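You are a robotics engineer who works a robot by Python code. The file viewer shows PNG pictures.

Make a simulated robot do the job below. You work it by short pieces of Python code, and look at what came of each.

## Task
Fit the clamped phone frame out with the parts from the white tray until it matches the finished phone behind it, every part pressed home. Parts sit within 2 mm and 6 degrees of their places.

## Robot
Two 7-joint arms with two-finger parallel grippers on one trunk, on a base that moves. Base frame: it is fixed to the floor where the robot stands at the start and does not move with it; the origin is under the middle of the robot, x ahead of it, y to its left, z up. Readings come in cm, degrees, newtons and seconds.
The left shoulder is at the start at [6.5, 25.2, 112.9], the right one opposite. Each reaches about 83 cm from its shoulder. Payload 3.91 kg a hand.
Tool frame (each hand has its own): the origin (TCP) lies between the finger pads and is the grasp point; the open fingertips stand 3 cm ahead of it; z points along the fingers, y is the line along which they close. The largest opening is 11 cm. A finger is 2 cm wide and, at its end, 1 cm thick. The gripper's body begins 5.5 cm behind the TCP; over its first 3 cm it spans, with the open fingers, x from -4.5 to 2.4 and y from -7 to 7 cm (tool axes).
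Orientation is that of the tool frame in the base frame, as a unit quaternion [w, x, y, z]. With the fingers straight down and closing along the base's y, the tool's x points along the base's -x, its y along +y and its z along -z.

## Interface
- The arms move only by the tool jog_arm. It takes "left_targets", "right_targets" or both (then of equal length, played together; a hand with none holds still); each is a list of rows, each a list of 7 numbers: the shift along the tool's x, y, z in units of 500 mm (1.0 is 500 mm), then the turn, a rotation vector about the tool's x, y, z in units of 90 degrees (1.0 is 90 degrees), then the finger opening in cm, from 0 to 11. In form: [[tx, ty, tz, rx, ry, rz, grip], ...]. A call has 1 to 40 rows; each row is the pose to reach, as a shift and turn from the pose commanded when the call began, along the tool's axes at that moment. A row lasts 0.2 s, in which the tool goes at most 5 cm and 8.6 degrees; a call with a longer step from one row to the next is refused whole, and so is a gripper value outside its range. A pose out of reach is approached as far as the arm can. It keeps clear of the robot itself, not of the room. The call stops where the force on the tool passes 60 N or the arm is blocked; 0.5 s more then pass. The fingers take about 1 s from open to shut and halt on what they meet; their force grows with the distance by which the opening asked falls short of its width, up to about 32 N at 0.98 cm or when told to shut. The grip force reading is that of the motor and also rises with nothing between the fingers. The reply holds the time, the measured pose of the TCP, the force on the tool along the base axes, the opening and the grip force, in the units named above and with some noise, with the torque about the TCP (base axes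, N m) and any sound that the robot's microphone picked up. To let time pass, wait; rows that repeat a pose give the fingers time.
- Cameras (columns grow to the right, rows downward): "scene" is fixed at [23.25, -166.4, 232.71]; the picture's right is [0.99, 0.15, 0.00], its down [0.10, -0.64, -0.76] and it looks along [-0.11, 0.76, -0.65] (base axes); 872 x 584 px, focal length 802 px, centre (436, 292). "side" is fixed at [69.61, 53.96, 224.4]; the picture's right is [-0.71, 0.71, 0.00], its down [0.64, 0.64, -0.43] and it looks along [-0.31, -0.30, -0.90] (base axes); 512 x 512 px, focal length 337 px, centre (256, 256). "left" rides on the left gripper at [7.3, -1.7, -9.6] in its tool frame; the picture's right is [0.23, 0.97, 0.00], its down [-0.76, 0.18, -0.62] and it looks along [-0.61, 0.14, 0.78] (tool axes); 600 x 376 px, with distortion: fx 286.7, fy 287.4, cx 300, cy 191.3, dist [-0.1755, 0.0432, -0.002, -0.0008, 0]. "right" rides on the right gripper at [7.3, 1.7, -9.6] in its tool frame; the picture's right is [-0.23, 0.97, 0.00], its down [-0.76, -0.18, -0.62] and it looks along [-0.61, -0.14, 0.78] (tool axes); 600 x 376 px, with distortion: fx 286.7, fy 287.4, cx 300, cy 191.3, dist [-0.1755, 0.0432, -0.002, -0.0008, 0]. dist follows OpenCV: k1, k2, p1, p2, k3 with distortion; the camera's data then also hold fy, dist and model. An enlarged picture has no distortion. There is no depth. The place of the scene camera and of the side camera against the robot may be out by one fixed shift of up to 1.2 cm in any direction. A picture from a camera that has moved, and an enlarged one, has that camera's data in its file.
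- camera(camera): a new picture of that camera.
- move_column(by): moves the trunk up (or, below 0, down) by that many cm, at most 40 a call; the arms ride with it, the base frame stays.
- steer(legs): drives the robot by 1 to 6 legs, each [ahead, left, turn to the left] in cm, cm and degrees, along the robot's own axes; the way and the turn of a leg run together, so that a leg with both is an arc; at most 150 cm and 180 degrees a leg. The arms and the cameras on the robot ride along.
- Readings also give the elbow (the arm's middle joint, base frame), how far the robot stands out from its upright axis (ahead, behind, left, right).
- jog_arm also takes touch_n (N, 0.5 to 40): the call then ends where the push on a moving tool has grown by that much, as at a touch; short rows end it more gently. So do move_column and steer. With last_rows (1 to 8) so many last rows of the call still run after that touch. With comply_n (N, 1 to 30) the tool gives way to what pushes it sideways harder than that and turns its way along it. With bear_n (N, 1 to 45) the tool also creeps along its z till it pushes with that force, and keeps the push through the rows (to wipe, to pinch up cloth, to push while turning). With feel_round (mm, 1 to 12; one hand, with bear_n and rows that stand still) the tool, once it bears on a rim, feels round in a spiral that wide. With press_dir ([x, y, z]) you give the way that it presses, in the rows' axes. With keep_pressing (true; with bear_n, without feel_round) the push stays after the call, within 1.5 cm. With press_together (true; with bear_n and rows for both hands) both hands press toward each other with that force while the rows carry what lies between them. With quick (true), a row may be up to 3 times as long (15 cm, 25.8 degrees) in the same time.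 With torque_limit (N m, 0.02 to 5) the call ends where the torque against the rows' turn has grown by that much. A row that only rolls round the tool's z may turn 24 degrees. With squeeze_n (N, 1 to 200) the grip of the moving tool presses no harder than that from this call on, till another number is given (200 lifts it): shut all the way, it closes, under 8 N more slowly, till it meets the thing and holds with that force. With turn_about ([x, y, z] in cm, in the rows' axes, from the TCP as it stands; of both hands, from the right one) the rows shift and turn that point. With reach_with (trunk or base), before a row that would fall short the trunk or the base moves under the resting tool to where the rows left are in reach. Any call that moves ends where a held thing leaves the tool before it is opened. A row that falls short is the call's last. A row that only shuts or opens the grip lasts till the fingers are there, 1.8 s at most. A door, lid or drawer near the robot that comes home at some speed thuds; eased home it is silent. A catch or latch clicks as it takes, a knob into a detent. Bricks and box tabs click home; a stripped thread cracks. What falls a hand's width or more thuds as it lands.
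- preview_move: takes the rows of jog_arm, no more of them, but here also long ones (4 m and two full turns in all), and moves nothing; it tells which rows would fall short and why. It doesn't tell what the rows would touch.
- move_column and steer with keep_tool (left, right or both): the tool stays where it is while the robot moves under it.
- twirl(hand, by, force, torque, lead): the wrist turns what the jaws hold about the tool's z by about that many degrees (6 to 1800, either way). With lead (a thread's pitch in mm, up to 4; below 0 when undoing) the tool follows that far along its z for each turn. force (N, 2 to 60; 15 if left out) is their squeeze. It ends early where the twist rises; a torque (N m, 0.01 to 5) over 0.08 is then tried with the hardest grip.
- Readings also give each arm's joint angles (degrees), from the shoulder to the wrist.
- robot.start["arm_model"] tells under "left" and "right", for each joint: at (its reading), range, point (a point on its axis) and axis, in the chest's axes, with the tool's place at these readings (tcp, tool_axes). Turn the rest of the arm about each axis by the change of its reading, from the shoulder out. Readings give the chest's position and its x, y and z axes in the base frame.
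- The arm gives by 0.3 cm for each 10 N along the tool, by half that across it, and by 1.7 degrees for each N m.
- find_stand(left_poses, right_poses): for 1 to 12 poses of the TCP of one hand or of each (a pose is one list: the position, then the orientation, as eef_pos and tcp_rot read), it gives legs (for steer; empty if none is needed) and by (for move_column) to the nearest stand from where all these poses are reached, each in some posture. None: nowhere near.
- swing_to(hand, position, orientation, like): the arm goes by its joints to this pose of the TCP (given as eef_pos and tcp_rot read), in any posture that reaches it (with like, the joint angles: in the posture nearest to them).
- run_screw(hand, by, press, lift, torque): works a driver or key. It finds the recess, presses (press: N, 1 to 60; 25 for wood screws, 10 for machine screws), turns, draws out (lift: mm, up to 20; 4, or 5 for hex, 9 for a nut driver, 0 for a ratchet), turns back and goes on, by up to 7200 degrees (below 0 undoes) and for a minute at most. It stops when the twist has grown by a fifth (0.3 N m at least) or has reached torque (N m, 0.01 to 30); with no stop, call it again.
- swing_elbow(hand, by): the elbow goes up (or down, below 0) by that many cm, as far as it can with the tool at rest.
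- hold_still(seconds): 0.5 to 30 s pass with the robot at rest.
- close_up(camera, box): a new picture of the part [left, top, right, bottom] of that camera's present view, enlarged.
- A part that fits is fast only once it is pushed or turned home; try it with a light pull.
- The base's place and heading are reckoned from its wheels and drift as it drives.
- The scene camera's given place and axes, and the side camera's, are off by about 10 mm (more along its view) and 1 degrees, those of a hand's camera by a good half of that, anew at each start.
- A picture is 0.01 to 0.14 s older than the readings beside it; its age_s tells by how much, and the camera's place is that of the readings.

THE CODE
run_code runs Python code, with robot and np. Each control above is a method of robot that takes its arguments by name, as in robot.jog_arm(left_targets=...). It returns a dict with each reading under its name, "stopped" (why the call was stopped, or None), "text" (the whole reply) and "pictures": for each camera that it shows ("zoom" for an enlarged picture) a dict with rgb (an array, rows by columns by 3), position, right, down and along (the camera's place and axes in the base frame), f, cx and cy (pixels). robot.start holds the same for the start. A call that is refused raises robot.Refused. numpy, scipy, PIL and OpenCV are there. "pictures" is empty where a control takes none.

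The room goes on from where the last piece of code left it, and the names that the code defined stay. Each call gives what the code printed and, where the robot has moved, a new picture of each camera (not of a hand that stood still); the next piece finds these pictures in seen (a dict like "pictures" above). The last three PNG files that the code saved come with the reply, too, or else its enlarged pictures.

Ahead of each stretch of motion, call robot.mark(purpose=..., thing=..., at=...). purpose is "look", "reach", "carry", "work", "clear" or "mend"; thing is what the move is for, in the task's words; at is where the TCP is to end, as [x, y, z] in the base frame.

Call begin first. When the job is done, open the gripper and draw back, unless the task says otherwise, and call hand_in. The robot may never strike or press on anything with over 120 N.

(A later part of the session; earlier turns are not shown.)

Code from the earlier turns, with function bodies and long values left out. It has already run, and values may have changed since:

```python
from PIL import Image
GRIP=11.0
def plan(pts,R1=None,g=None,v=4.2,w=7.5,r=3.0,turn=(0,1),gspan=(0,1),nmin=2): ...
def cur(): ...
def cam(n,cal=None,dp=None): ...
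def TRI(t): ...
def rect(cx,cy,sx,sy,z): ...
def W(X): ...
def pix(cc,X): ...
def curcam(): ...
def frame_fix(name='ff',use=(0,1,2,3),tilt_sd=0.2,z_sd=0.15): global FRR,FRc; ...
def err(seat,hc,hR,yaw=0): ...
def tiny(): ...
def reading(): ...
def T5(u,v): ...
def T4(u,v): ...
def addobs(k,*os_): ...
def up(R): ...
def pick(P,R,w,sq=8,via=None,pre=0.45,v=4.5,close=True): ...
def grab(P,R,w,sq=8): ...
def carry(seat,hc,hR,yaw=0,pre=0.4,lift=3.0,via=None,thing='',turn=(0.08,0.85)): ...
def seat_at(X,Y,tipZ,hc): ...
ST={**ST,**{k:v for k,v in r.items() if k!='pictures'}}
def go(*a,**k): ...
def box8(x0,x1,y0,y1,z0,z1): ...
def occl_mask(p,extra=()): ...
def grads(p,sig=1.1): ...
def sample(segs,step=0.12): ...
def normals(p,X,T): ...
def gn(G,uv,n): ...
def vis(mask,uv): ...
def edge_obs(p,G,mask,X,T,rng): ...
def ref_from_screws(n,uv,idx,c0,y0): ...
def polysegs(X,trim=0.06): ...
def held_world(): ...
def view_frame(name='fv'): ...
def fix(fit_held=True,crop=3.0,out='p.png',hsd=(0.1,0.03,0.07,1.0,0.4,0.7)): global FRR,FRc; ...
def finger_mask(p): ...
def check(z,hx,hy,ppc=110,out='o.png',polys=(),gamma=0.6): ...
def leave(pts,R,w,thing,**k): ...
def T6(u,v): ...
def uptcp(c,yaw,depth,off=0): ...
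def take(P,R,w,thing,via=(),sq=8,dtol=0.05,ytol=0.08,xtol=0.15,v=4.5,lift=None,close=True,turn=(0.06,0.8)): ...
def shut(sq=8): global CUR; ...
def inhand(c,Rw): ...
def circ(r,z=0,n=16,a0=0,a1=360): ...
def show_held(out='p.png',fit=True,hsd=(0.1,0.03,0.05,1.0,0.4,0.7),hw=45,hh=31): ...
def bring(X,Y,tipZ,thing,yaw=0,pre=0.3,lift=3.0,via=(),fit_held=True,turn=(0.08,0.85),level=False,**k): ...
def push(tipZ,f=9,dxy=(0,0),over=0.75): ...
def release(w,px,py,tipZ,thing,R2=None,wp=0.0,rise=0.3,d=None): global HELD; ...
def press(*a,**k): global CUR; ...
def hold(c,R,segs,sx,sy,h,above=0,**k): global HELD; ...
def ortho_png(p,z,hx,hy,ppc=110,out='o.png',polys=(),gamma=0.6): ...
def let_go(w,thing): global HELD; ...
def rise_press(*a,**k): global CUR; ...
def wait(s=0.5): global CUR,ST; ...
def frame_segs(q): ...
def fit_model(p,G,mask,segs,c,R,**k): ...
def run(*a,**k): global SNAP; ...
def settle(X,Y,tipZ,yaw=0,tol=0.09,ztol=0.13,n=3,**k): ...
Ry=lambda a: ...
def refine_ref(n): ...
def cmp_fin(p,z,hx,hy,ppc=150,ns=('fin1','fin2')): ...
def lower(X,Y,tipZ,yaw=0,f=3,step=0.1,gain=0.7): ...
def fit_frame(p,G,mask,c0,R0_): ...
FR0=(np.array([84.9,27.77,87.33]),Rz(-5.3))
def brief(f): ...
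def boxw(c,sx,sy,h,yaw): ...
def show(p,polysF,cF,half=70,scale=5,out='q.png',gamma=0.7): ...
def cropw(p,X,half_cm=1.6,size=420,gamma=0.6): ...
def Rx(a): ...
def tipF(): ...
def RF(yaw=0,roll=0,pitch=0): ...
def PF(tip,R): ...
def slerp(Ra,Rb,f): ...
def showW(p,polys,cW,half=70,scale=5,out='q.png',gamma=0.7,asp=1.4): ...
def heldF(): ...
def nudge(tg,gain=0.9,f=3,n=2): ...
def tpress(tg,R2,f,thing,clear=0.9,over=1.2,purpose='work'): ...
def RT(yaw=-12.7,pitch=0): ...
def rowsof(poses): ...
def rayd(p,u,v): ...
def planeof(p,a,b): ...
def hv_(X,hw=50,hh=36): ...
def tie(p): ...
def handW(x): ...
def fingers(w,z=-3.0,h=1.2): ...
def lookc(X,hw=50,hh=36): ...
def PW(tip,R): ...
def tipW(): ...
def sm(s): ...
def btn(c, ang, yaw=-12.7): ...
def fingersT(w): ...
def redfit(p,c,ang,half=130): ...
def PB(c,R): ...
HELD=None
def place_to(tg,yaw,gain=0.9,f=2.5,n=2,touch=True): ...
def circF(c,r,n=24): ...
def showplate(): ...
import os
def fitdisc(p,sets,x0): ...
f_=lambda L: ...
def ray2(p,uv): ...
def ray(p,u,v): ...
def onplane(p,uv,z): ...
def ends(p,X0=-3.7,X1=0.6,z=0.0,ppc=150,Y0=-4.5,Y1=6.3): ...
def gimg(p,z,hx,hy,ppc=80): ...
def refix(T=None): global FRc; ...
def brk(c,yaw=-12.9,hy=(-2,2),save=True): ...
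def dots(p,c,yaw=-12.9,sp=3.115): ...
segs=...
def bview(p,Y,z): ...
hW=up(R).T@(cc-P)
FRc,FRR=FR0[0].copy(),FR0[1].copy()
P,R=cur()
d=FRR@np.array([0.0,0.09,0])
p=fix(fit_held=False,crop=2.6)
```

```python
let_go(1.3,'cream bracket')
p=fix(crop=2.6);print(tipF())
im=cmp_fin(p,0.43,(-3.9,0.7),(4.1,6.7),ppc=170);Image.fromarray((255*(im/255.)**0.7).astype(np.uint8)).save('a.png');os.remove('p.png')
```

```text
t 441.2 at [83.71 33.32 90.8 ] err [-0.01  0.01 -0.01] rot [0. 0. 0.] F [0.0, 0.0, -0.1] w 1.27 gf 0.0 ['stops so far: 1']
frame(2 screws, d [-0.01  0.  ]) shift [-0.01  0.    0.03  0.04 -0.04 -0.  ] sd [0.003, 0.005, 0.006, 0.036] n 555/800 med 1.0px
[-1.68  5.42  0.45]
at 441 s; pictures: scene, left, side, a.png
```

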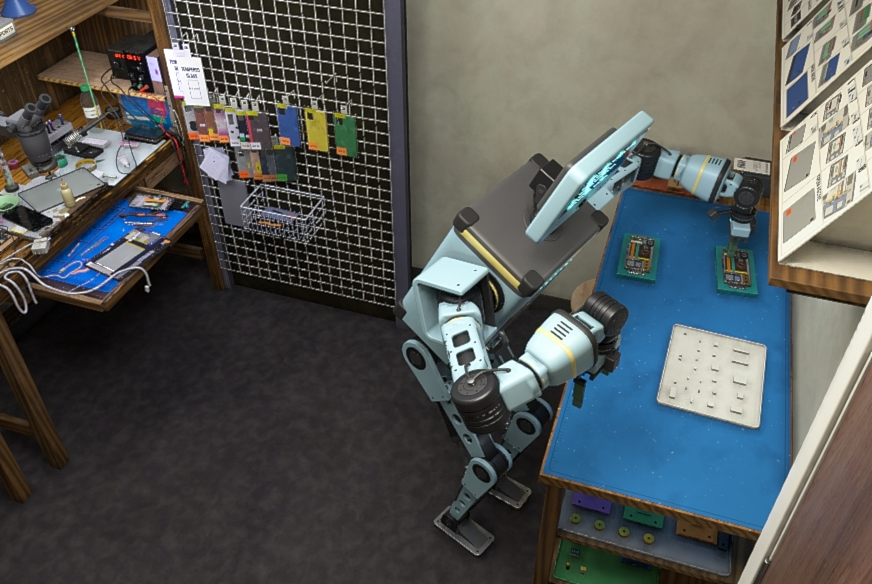

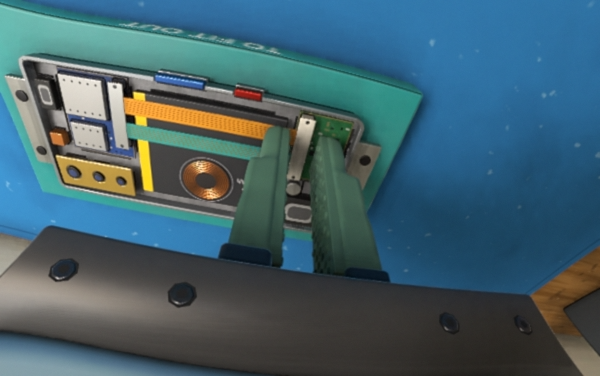

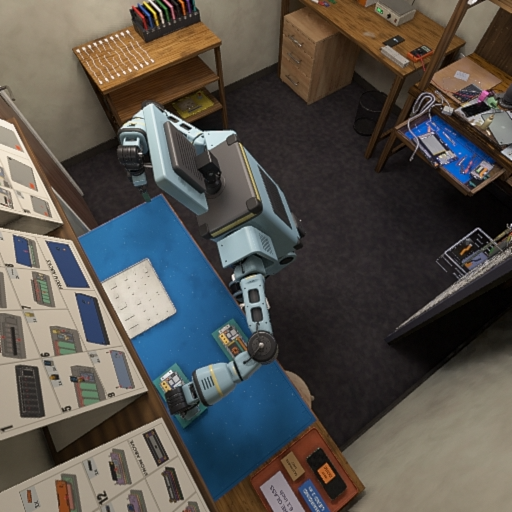

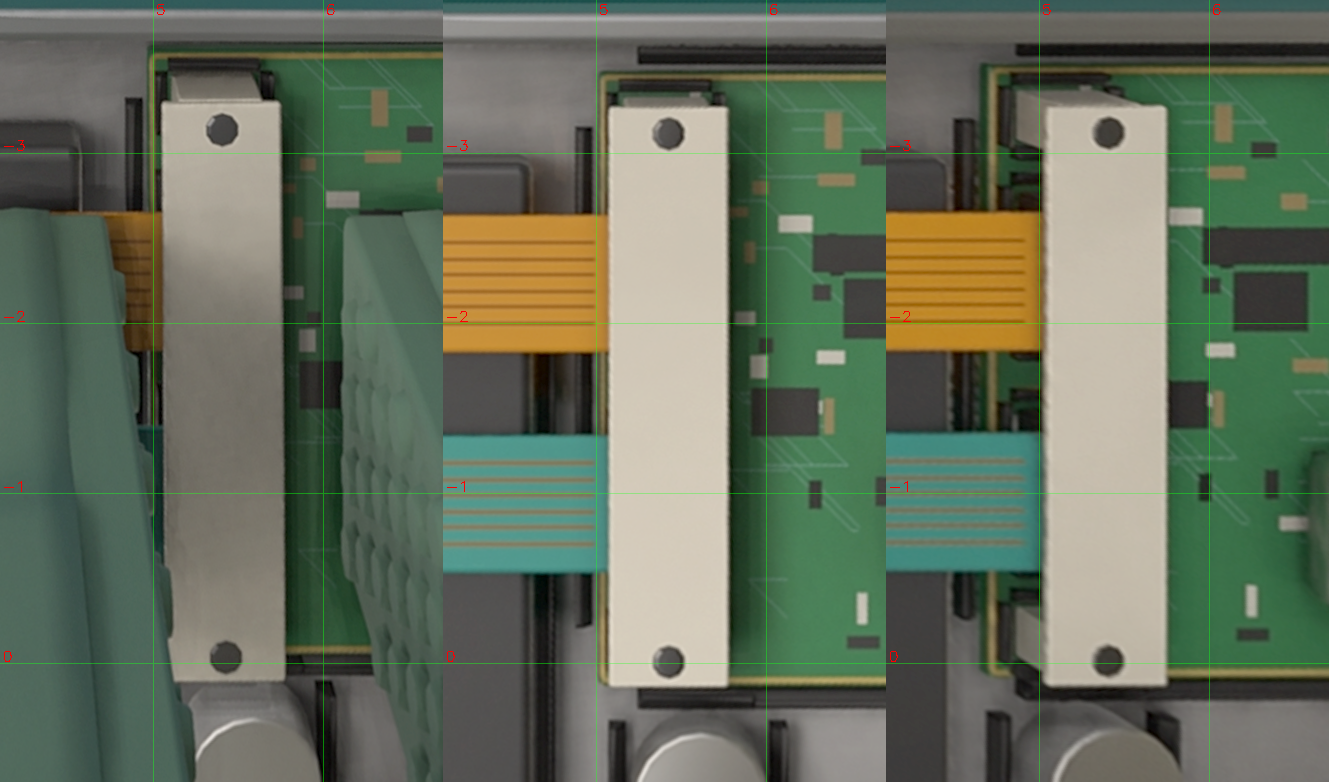

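```python
ok=rise_press(-1.62,5.42,0.45,'cream bracket',f=10,clear=0.85)
print(ok,ST['left_wrist_force'])
CUR=reading()
p=fix(crop=2.6);print(tipF())
im=cmp_fin(p,0.3,(-4.2,4.0),(-8.2,4.5),ppc=85,ns=('fin1',));h=im.shape[1]//2
Image.fromarray((255*(np.vstack([im[:,:h],im[:,h:]])/255.)**0.75).astype(np.uint8)).save('a.png');os.remove('p.png')
```

```text
t 443.8 at [83.88 33.29 90.79] err [ 0.11 -0.02  0.92] rot [ 0.07 -0.02  0.  ] F [-0.7, 0.5, 2.7] w 0.01 gf 24.8 ['heard: snap', 'stops so far: 1', 'stopped in row 9 (left hand): the force on the tool changed ']
  tip at [-1.51  5.41  0.43] SNAP
True [-0.7, 0.5, 2.7]
pnp [84.906, 27.737, 87.301, -5.331, 0.032, 0.026] res px [ 0.1 -0.2 -0.2  0.3  0.  -0. ]
[-1.55  5.45  0.49]
at 444 s; pictures: scene, left, side, a.png
```

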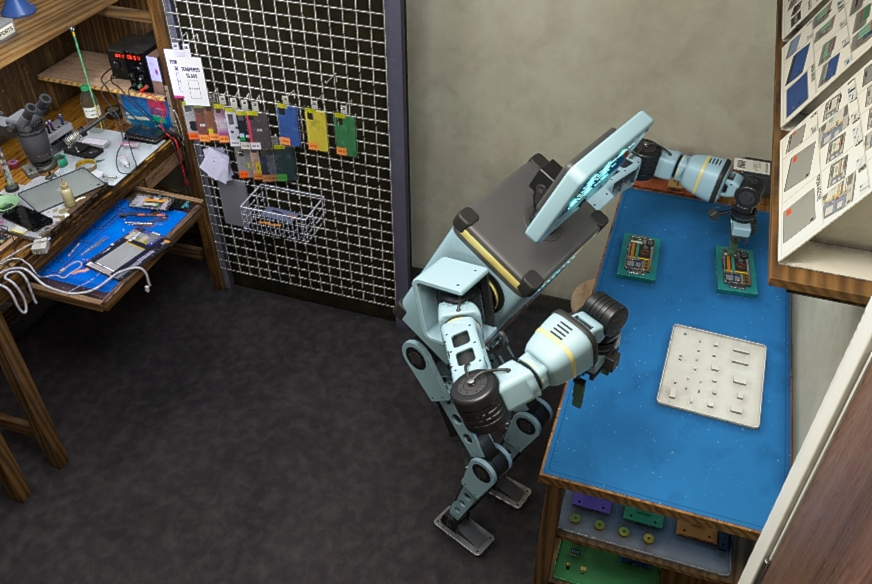

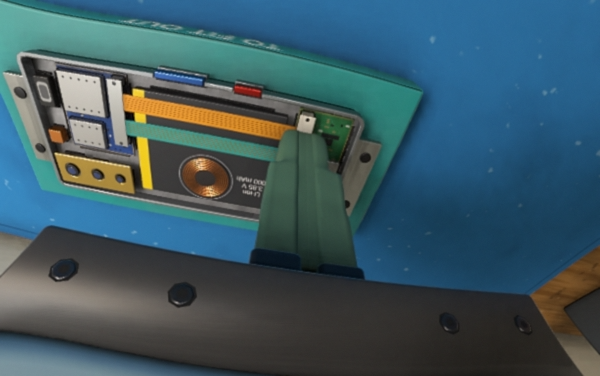

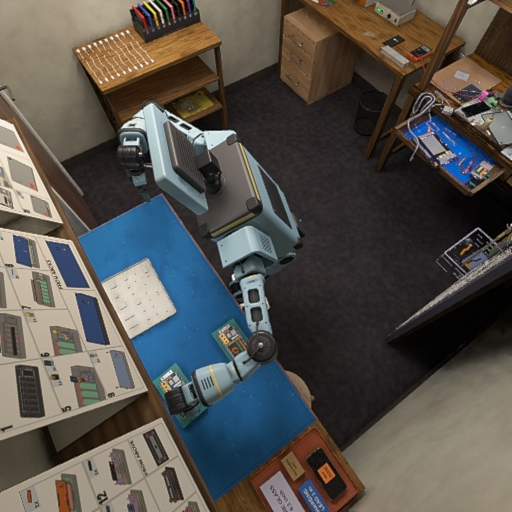

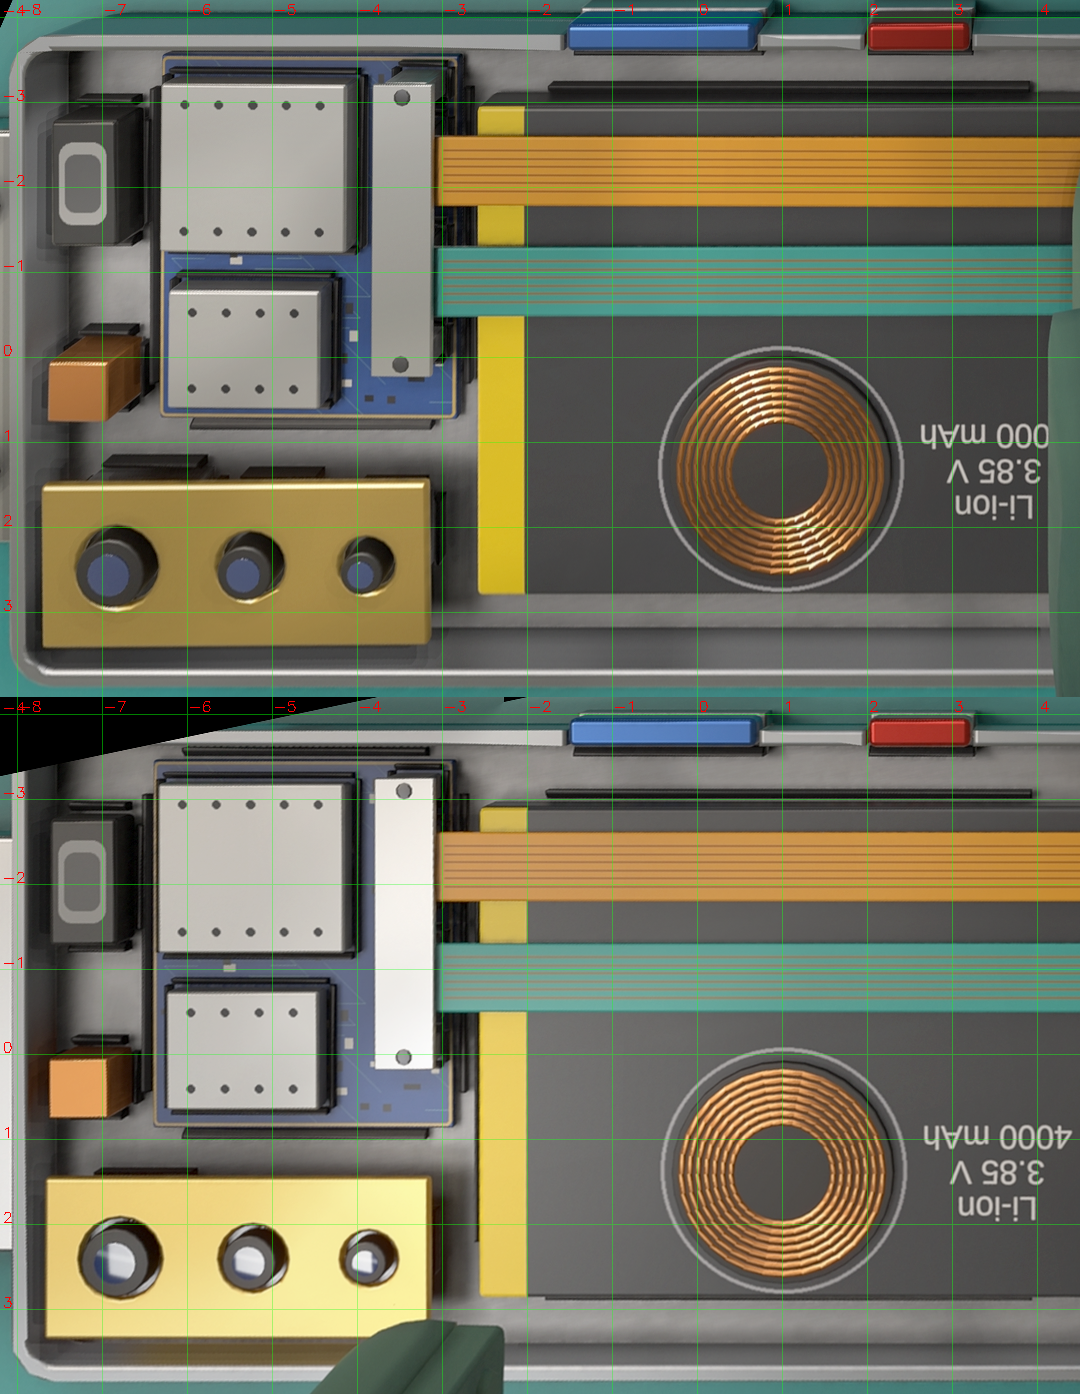

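```python
P,R=cur();CUR=(P-[0,0,0.08],R)
ok=tpress([1.4,3.65,0.31],RF(0),12,'battery',clear=0.55)
print(ok,ST['left_wrist_force'])
P,R=reading();CUR=(P-[0,0,0.03*max(0,ST['left_wrist_force'][2])],R)
ok=tpress([1.33,1.0,0.40],RF(0),12,'coil',clear=0.5)
print(ok,ST['left_wrist_force'])
CUR=reading();p=fix(crop=3.0);print(tipF())
```

```text
t 447.8 at [86.67 31.31 90.7 ] err [0.03 0.07 1.16] rot [-0.32 -0.03 -0.01] F [1.6, 0.3, 2.5] w 0.01 gf 25.1 ['stops so far: 1', 'stopped in row 13 (left hand): the force on the tool changed']
  tip [1.43 3.71 0.4 ] no snap
False [1.6, 0.3, 2.5]
t 451.4 at [86.35 28.68 90.77] err [0.03 0.07 1.14] rot [ 0.12  0.08 -0.08] F [0.4, -0.3, 2.0] w 0.01 gf 25.1 ['stops so far: 1', 'stopped in row 12 (left hand): the force on the tool changed']
  tip [1.35 1.08 0.47] no snap
False [0.4, -0.3, 2.0]
pnp [84.898, 27.795, 87.384, -5.347, 0.006, 0.034] res px [-0.2 -0.4  0.4  0.3 -0.6 -0.3  0.4  0.4]
[1.36 1.02 0.39]
at 451 s; pictures: scene, left, side, p.png
```

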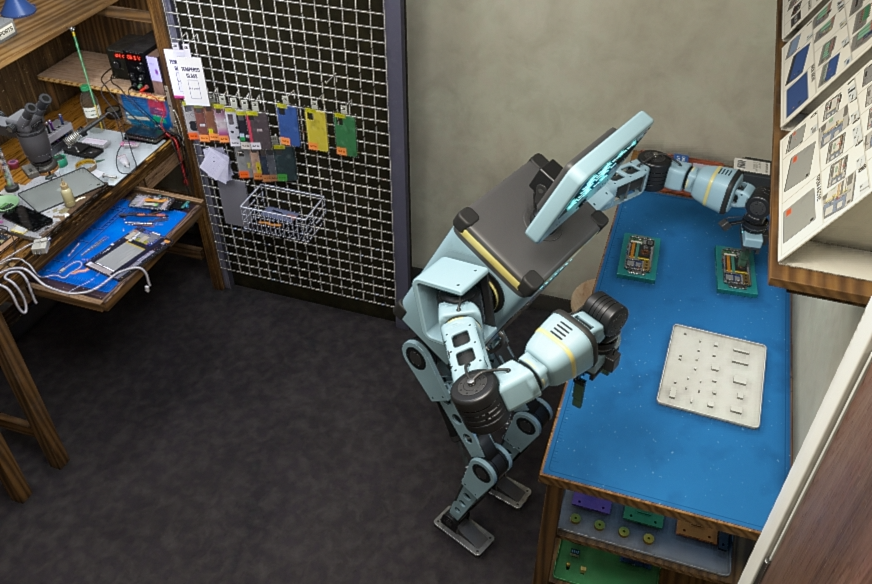

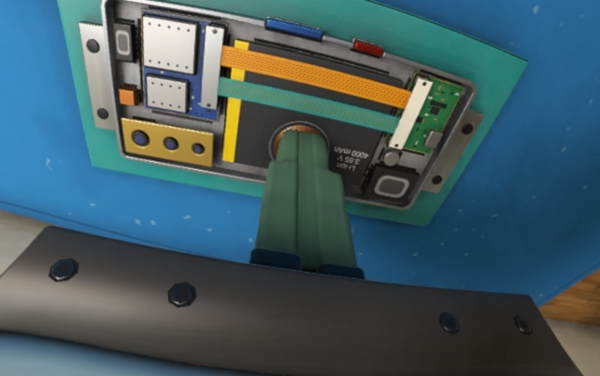

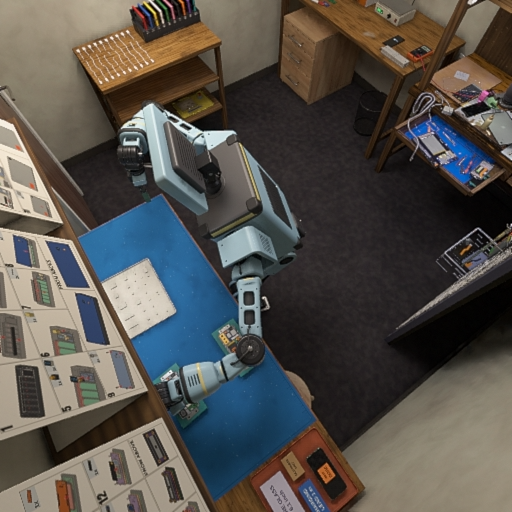

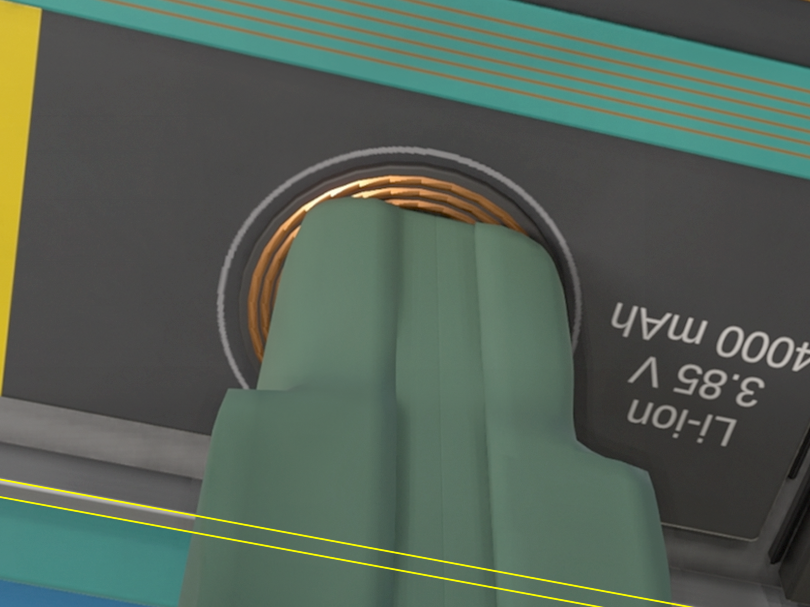

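```python
P,R=cur();CUR=(P-[0,0,0.06],R)
Pe=PF([-3.5,-0.8,7.5],R);robot.mark(purpose='clear',thing='phone frame',at=list(Pe))
r=run(plan([P+[0,0,3.0],Pe],R,11.0,v=3.5,gspan=(0.25,1),r=2.0,nmin=6),squeeze_n=200)
p=fix(crop=3.0);print(tipF())
im=cmp_fin(p,0.3,(-4.2,4.0),(-8.2,8.2),ppc=85,ns=('fin1',));h=im.shape[1]//2
Image.fromarray((255*(np.vstack([im[:,:h],im[:,h:]])/255.)**0.75).astype(np.uint8)).save('a.png');os.remove('p.png')
```

```text
t 452.9 at [81.11 27.1  97.88] err [-0.24 -0.21 -0.01] rot [ 0.21 -0.33 -0.04] F [-0.1, -0.3, -0.6] w 10.99 gf 0.0 ['stops so far: 1']
pnp [84.859, 27.733, 87.346, -5.274, 0.0, 0.009] res px [ 0.1 -0.  -0.3 -0.1  0.2  0.1]
[-3.67 -0.95  7.53]
at 453 s; pictures: scene, left, side, a.png
```

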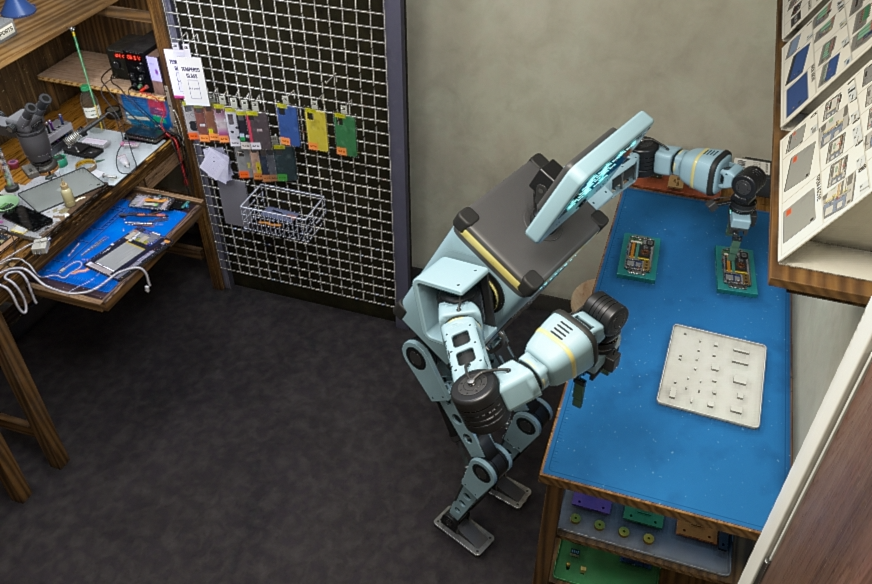

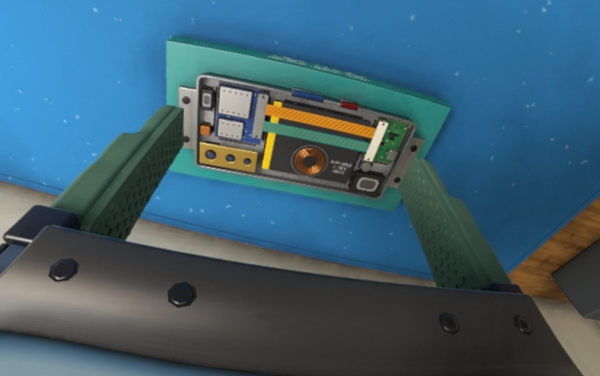

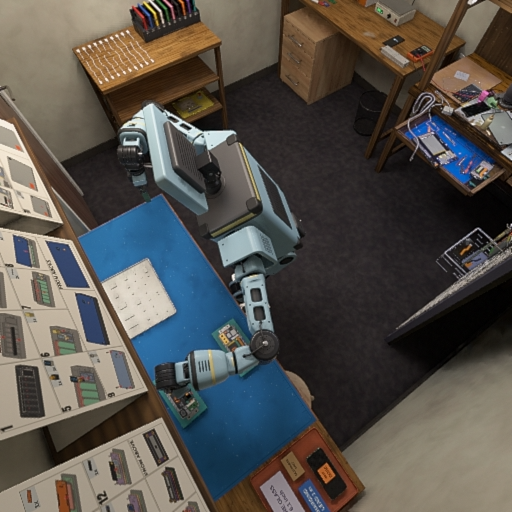

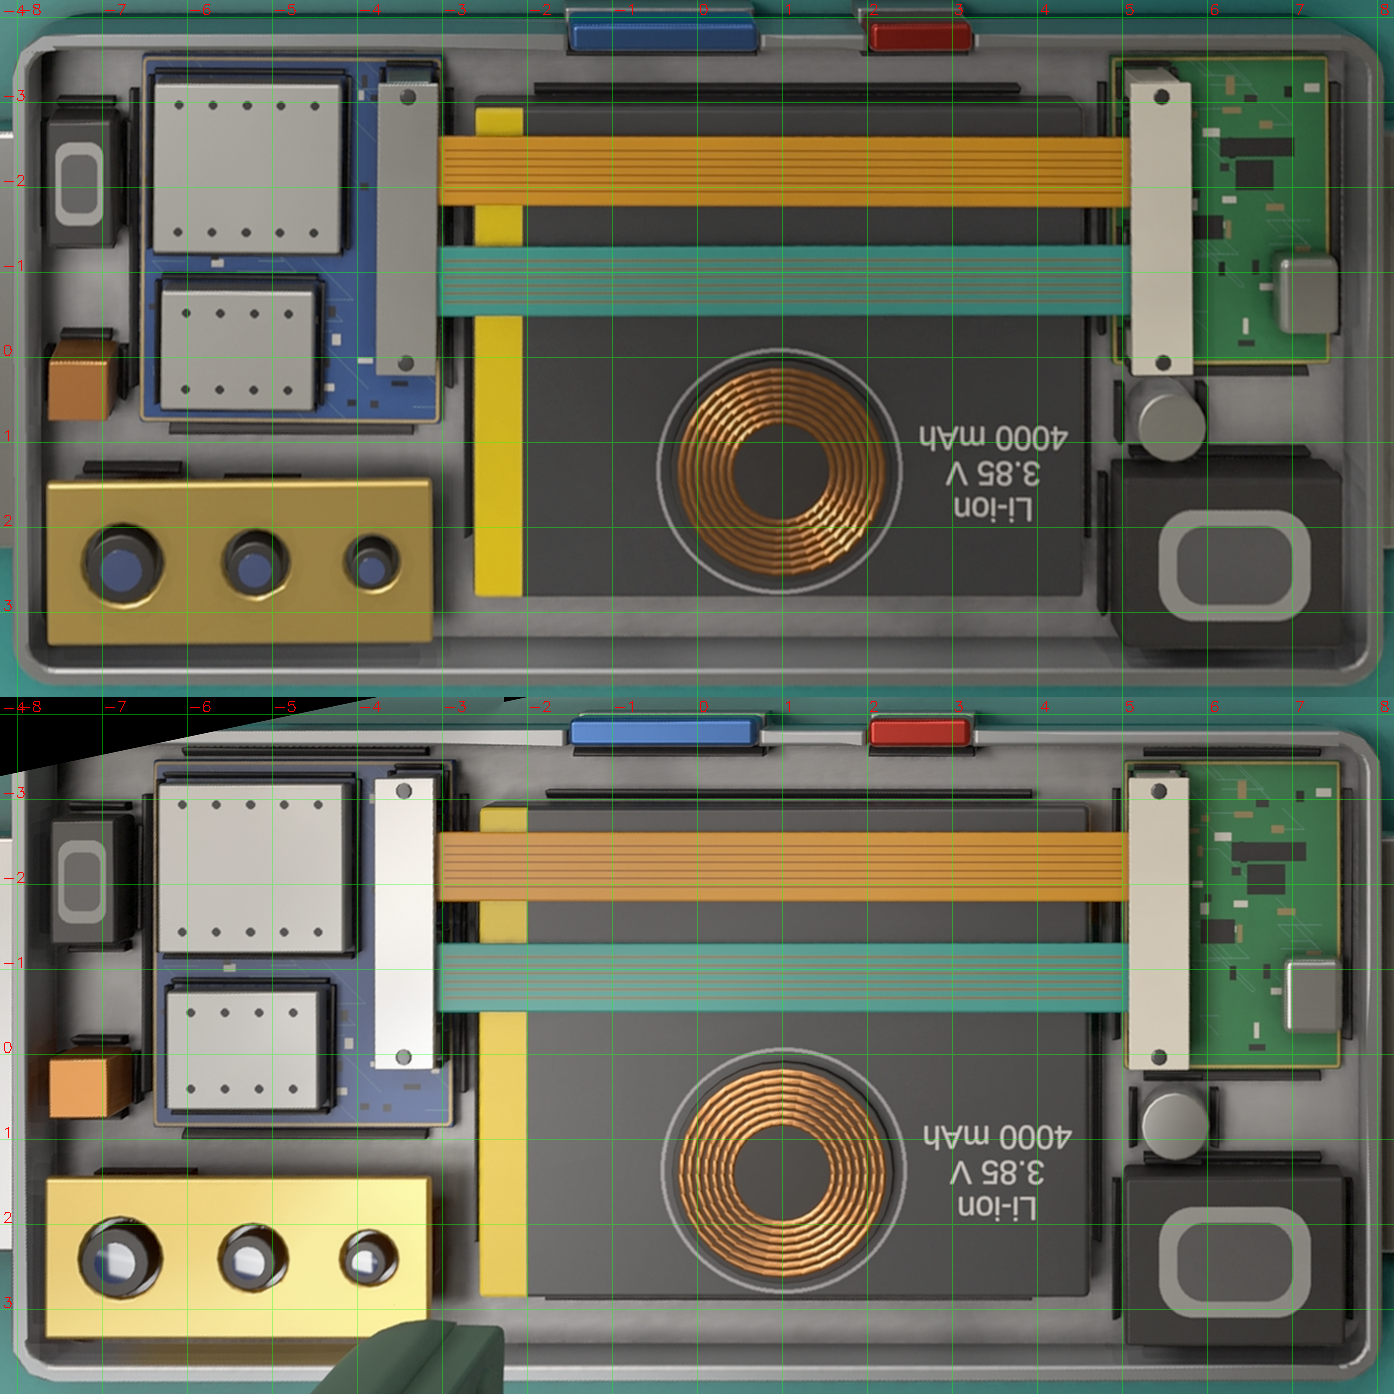

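```python
P,R=cur();Pe=P+[-7,-1,6];robot.mark(purpose='clear',thing='phone frame',at=list(Pe))
r=run(plan([Pe],R,11.0,v=3.5,nmin=4))
```

```text
t 454.1 at [ 74.2   26.33 103.76] err [ 0.09  0.23 -0.12] rot [-0.01 -0.03  0.06] F [-0.1, -0.1, -0.4] w 10.99 gf 0.0 ['stops so far: 1']
at 454 s; pictures: scene, left, side
```

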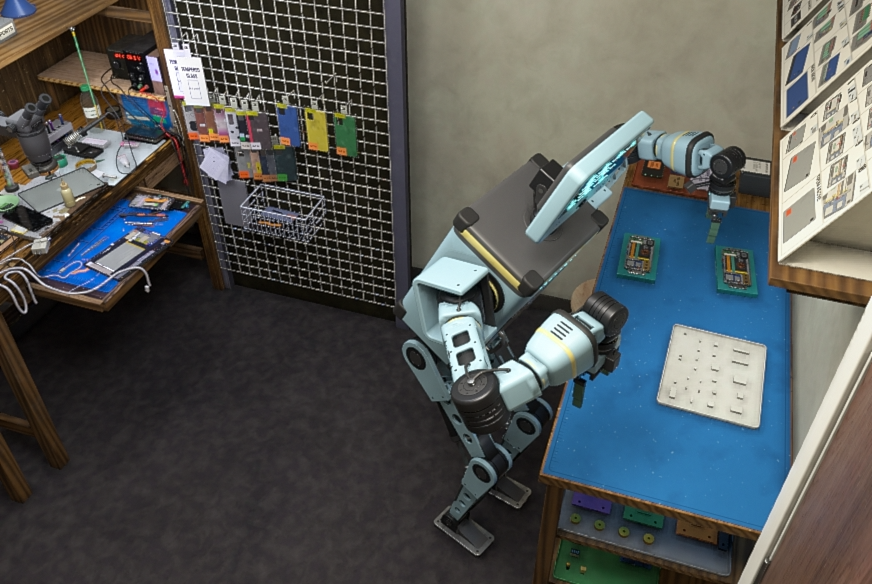

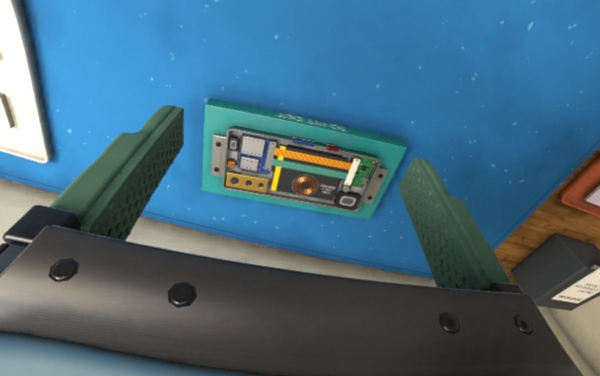

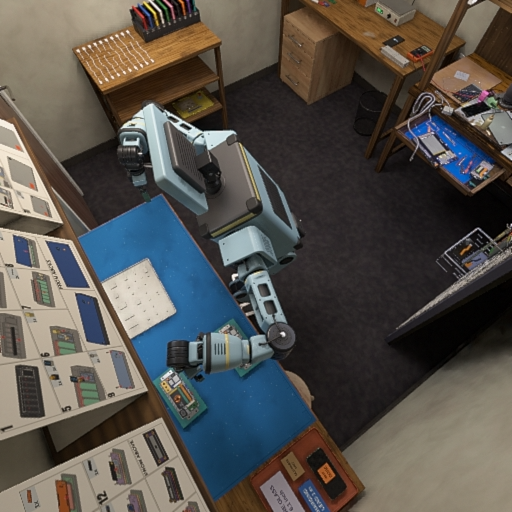

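Request:
hand_in()

```text
Handed in.
```

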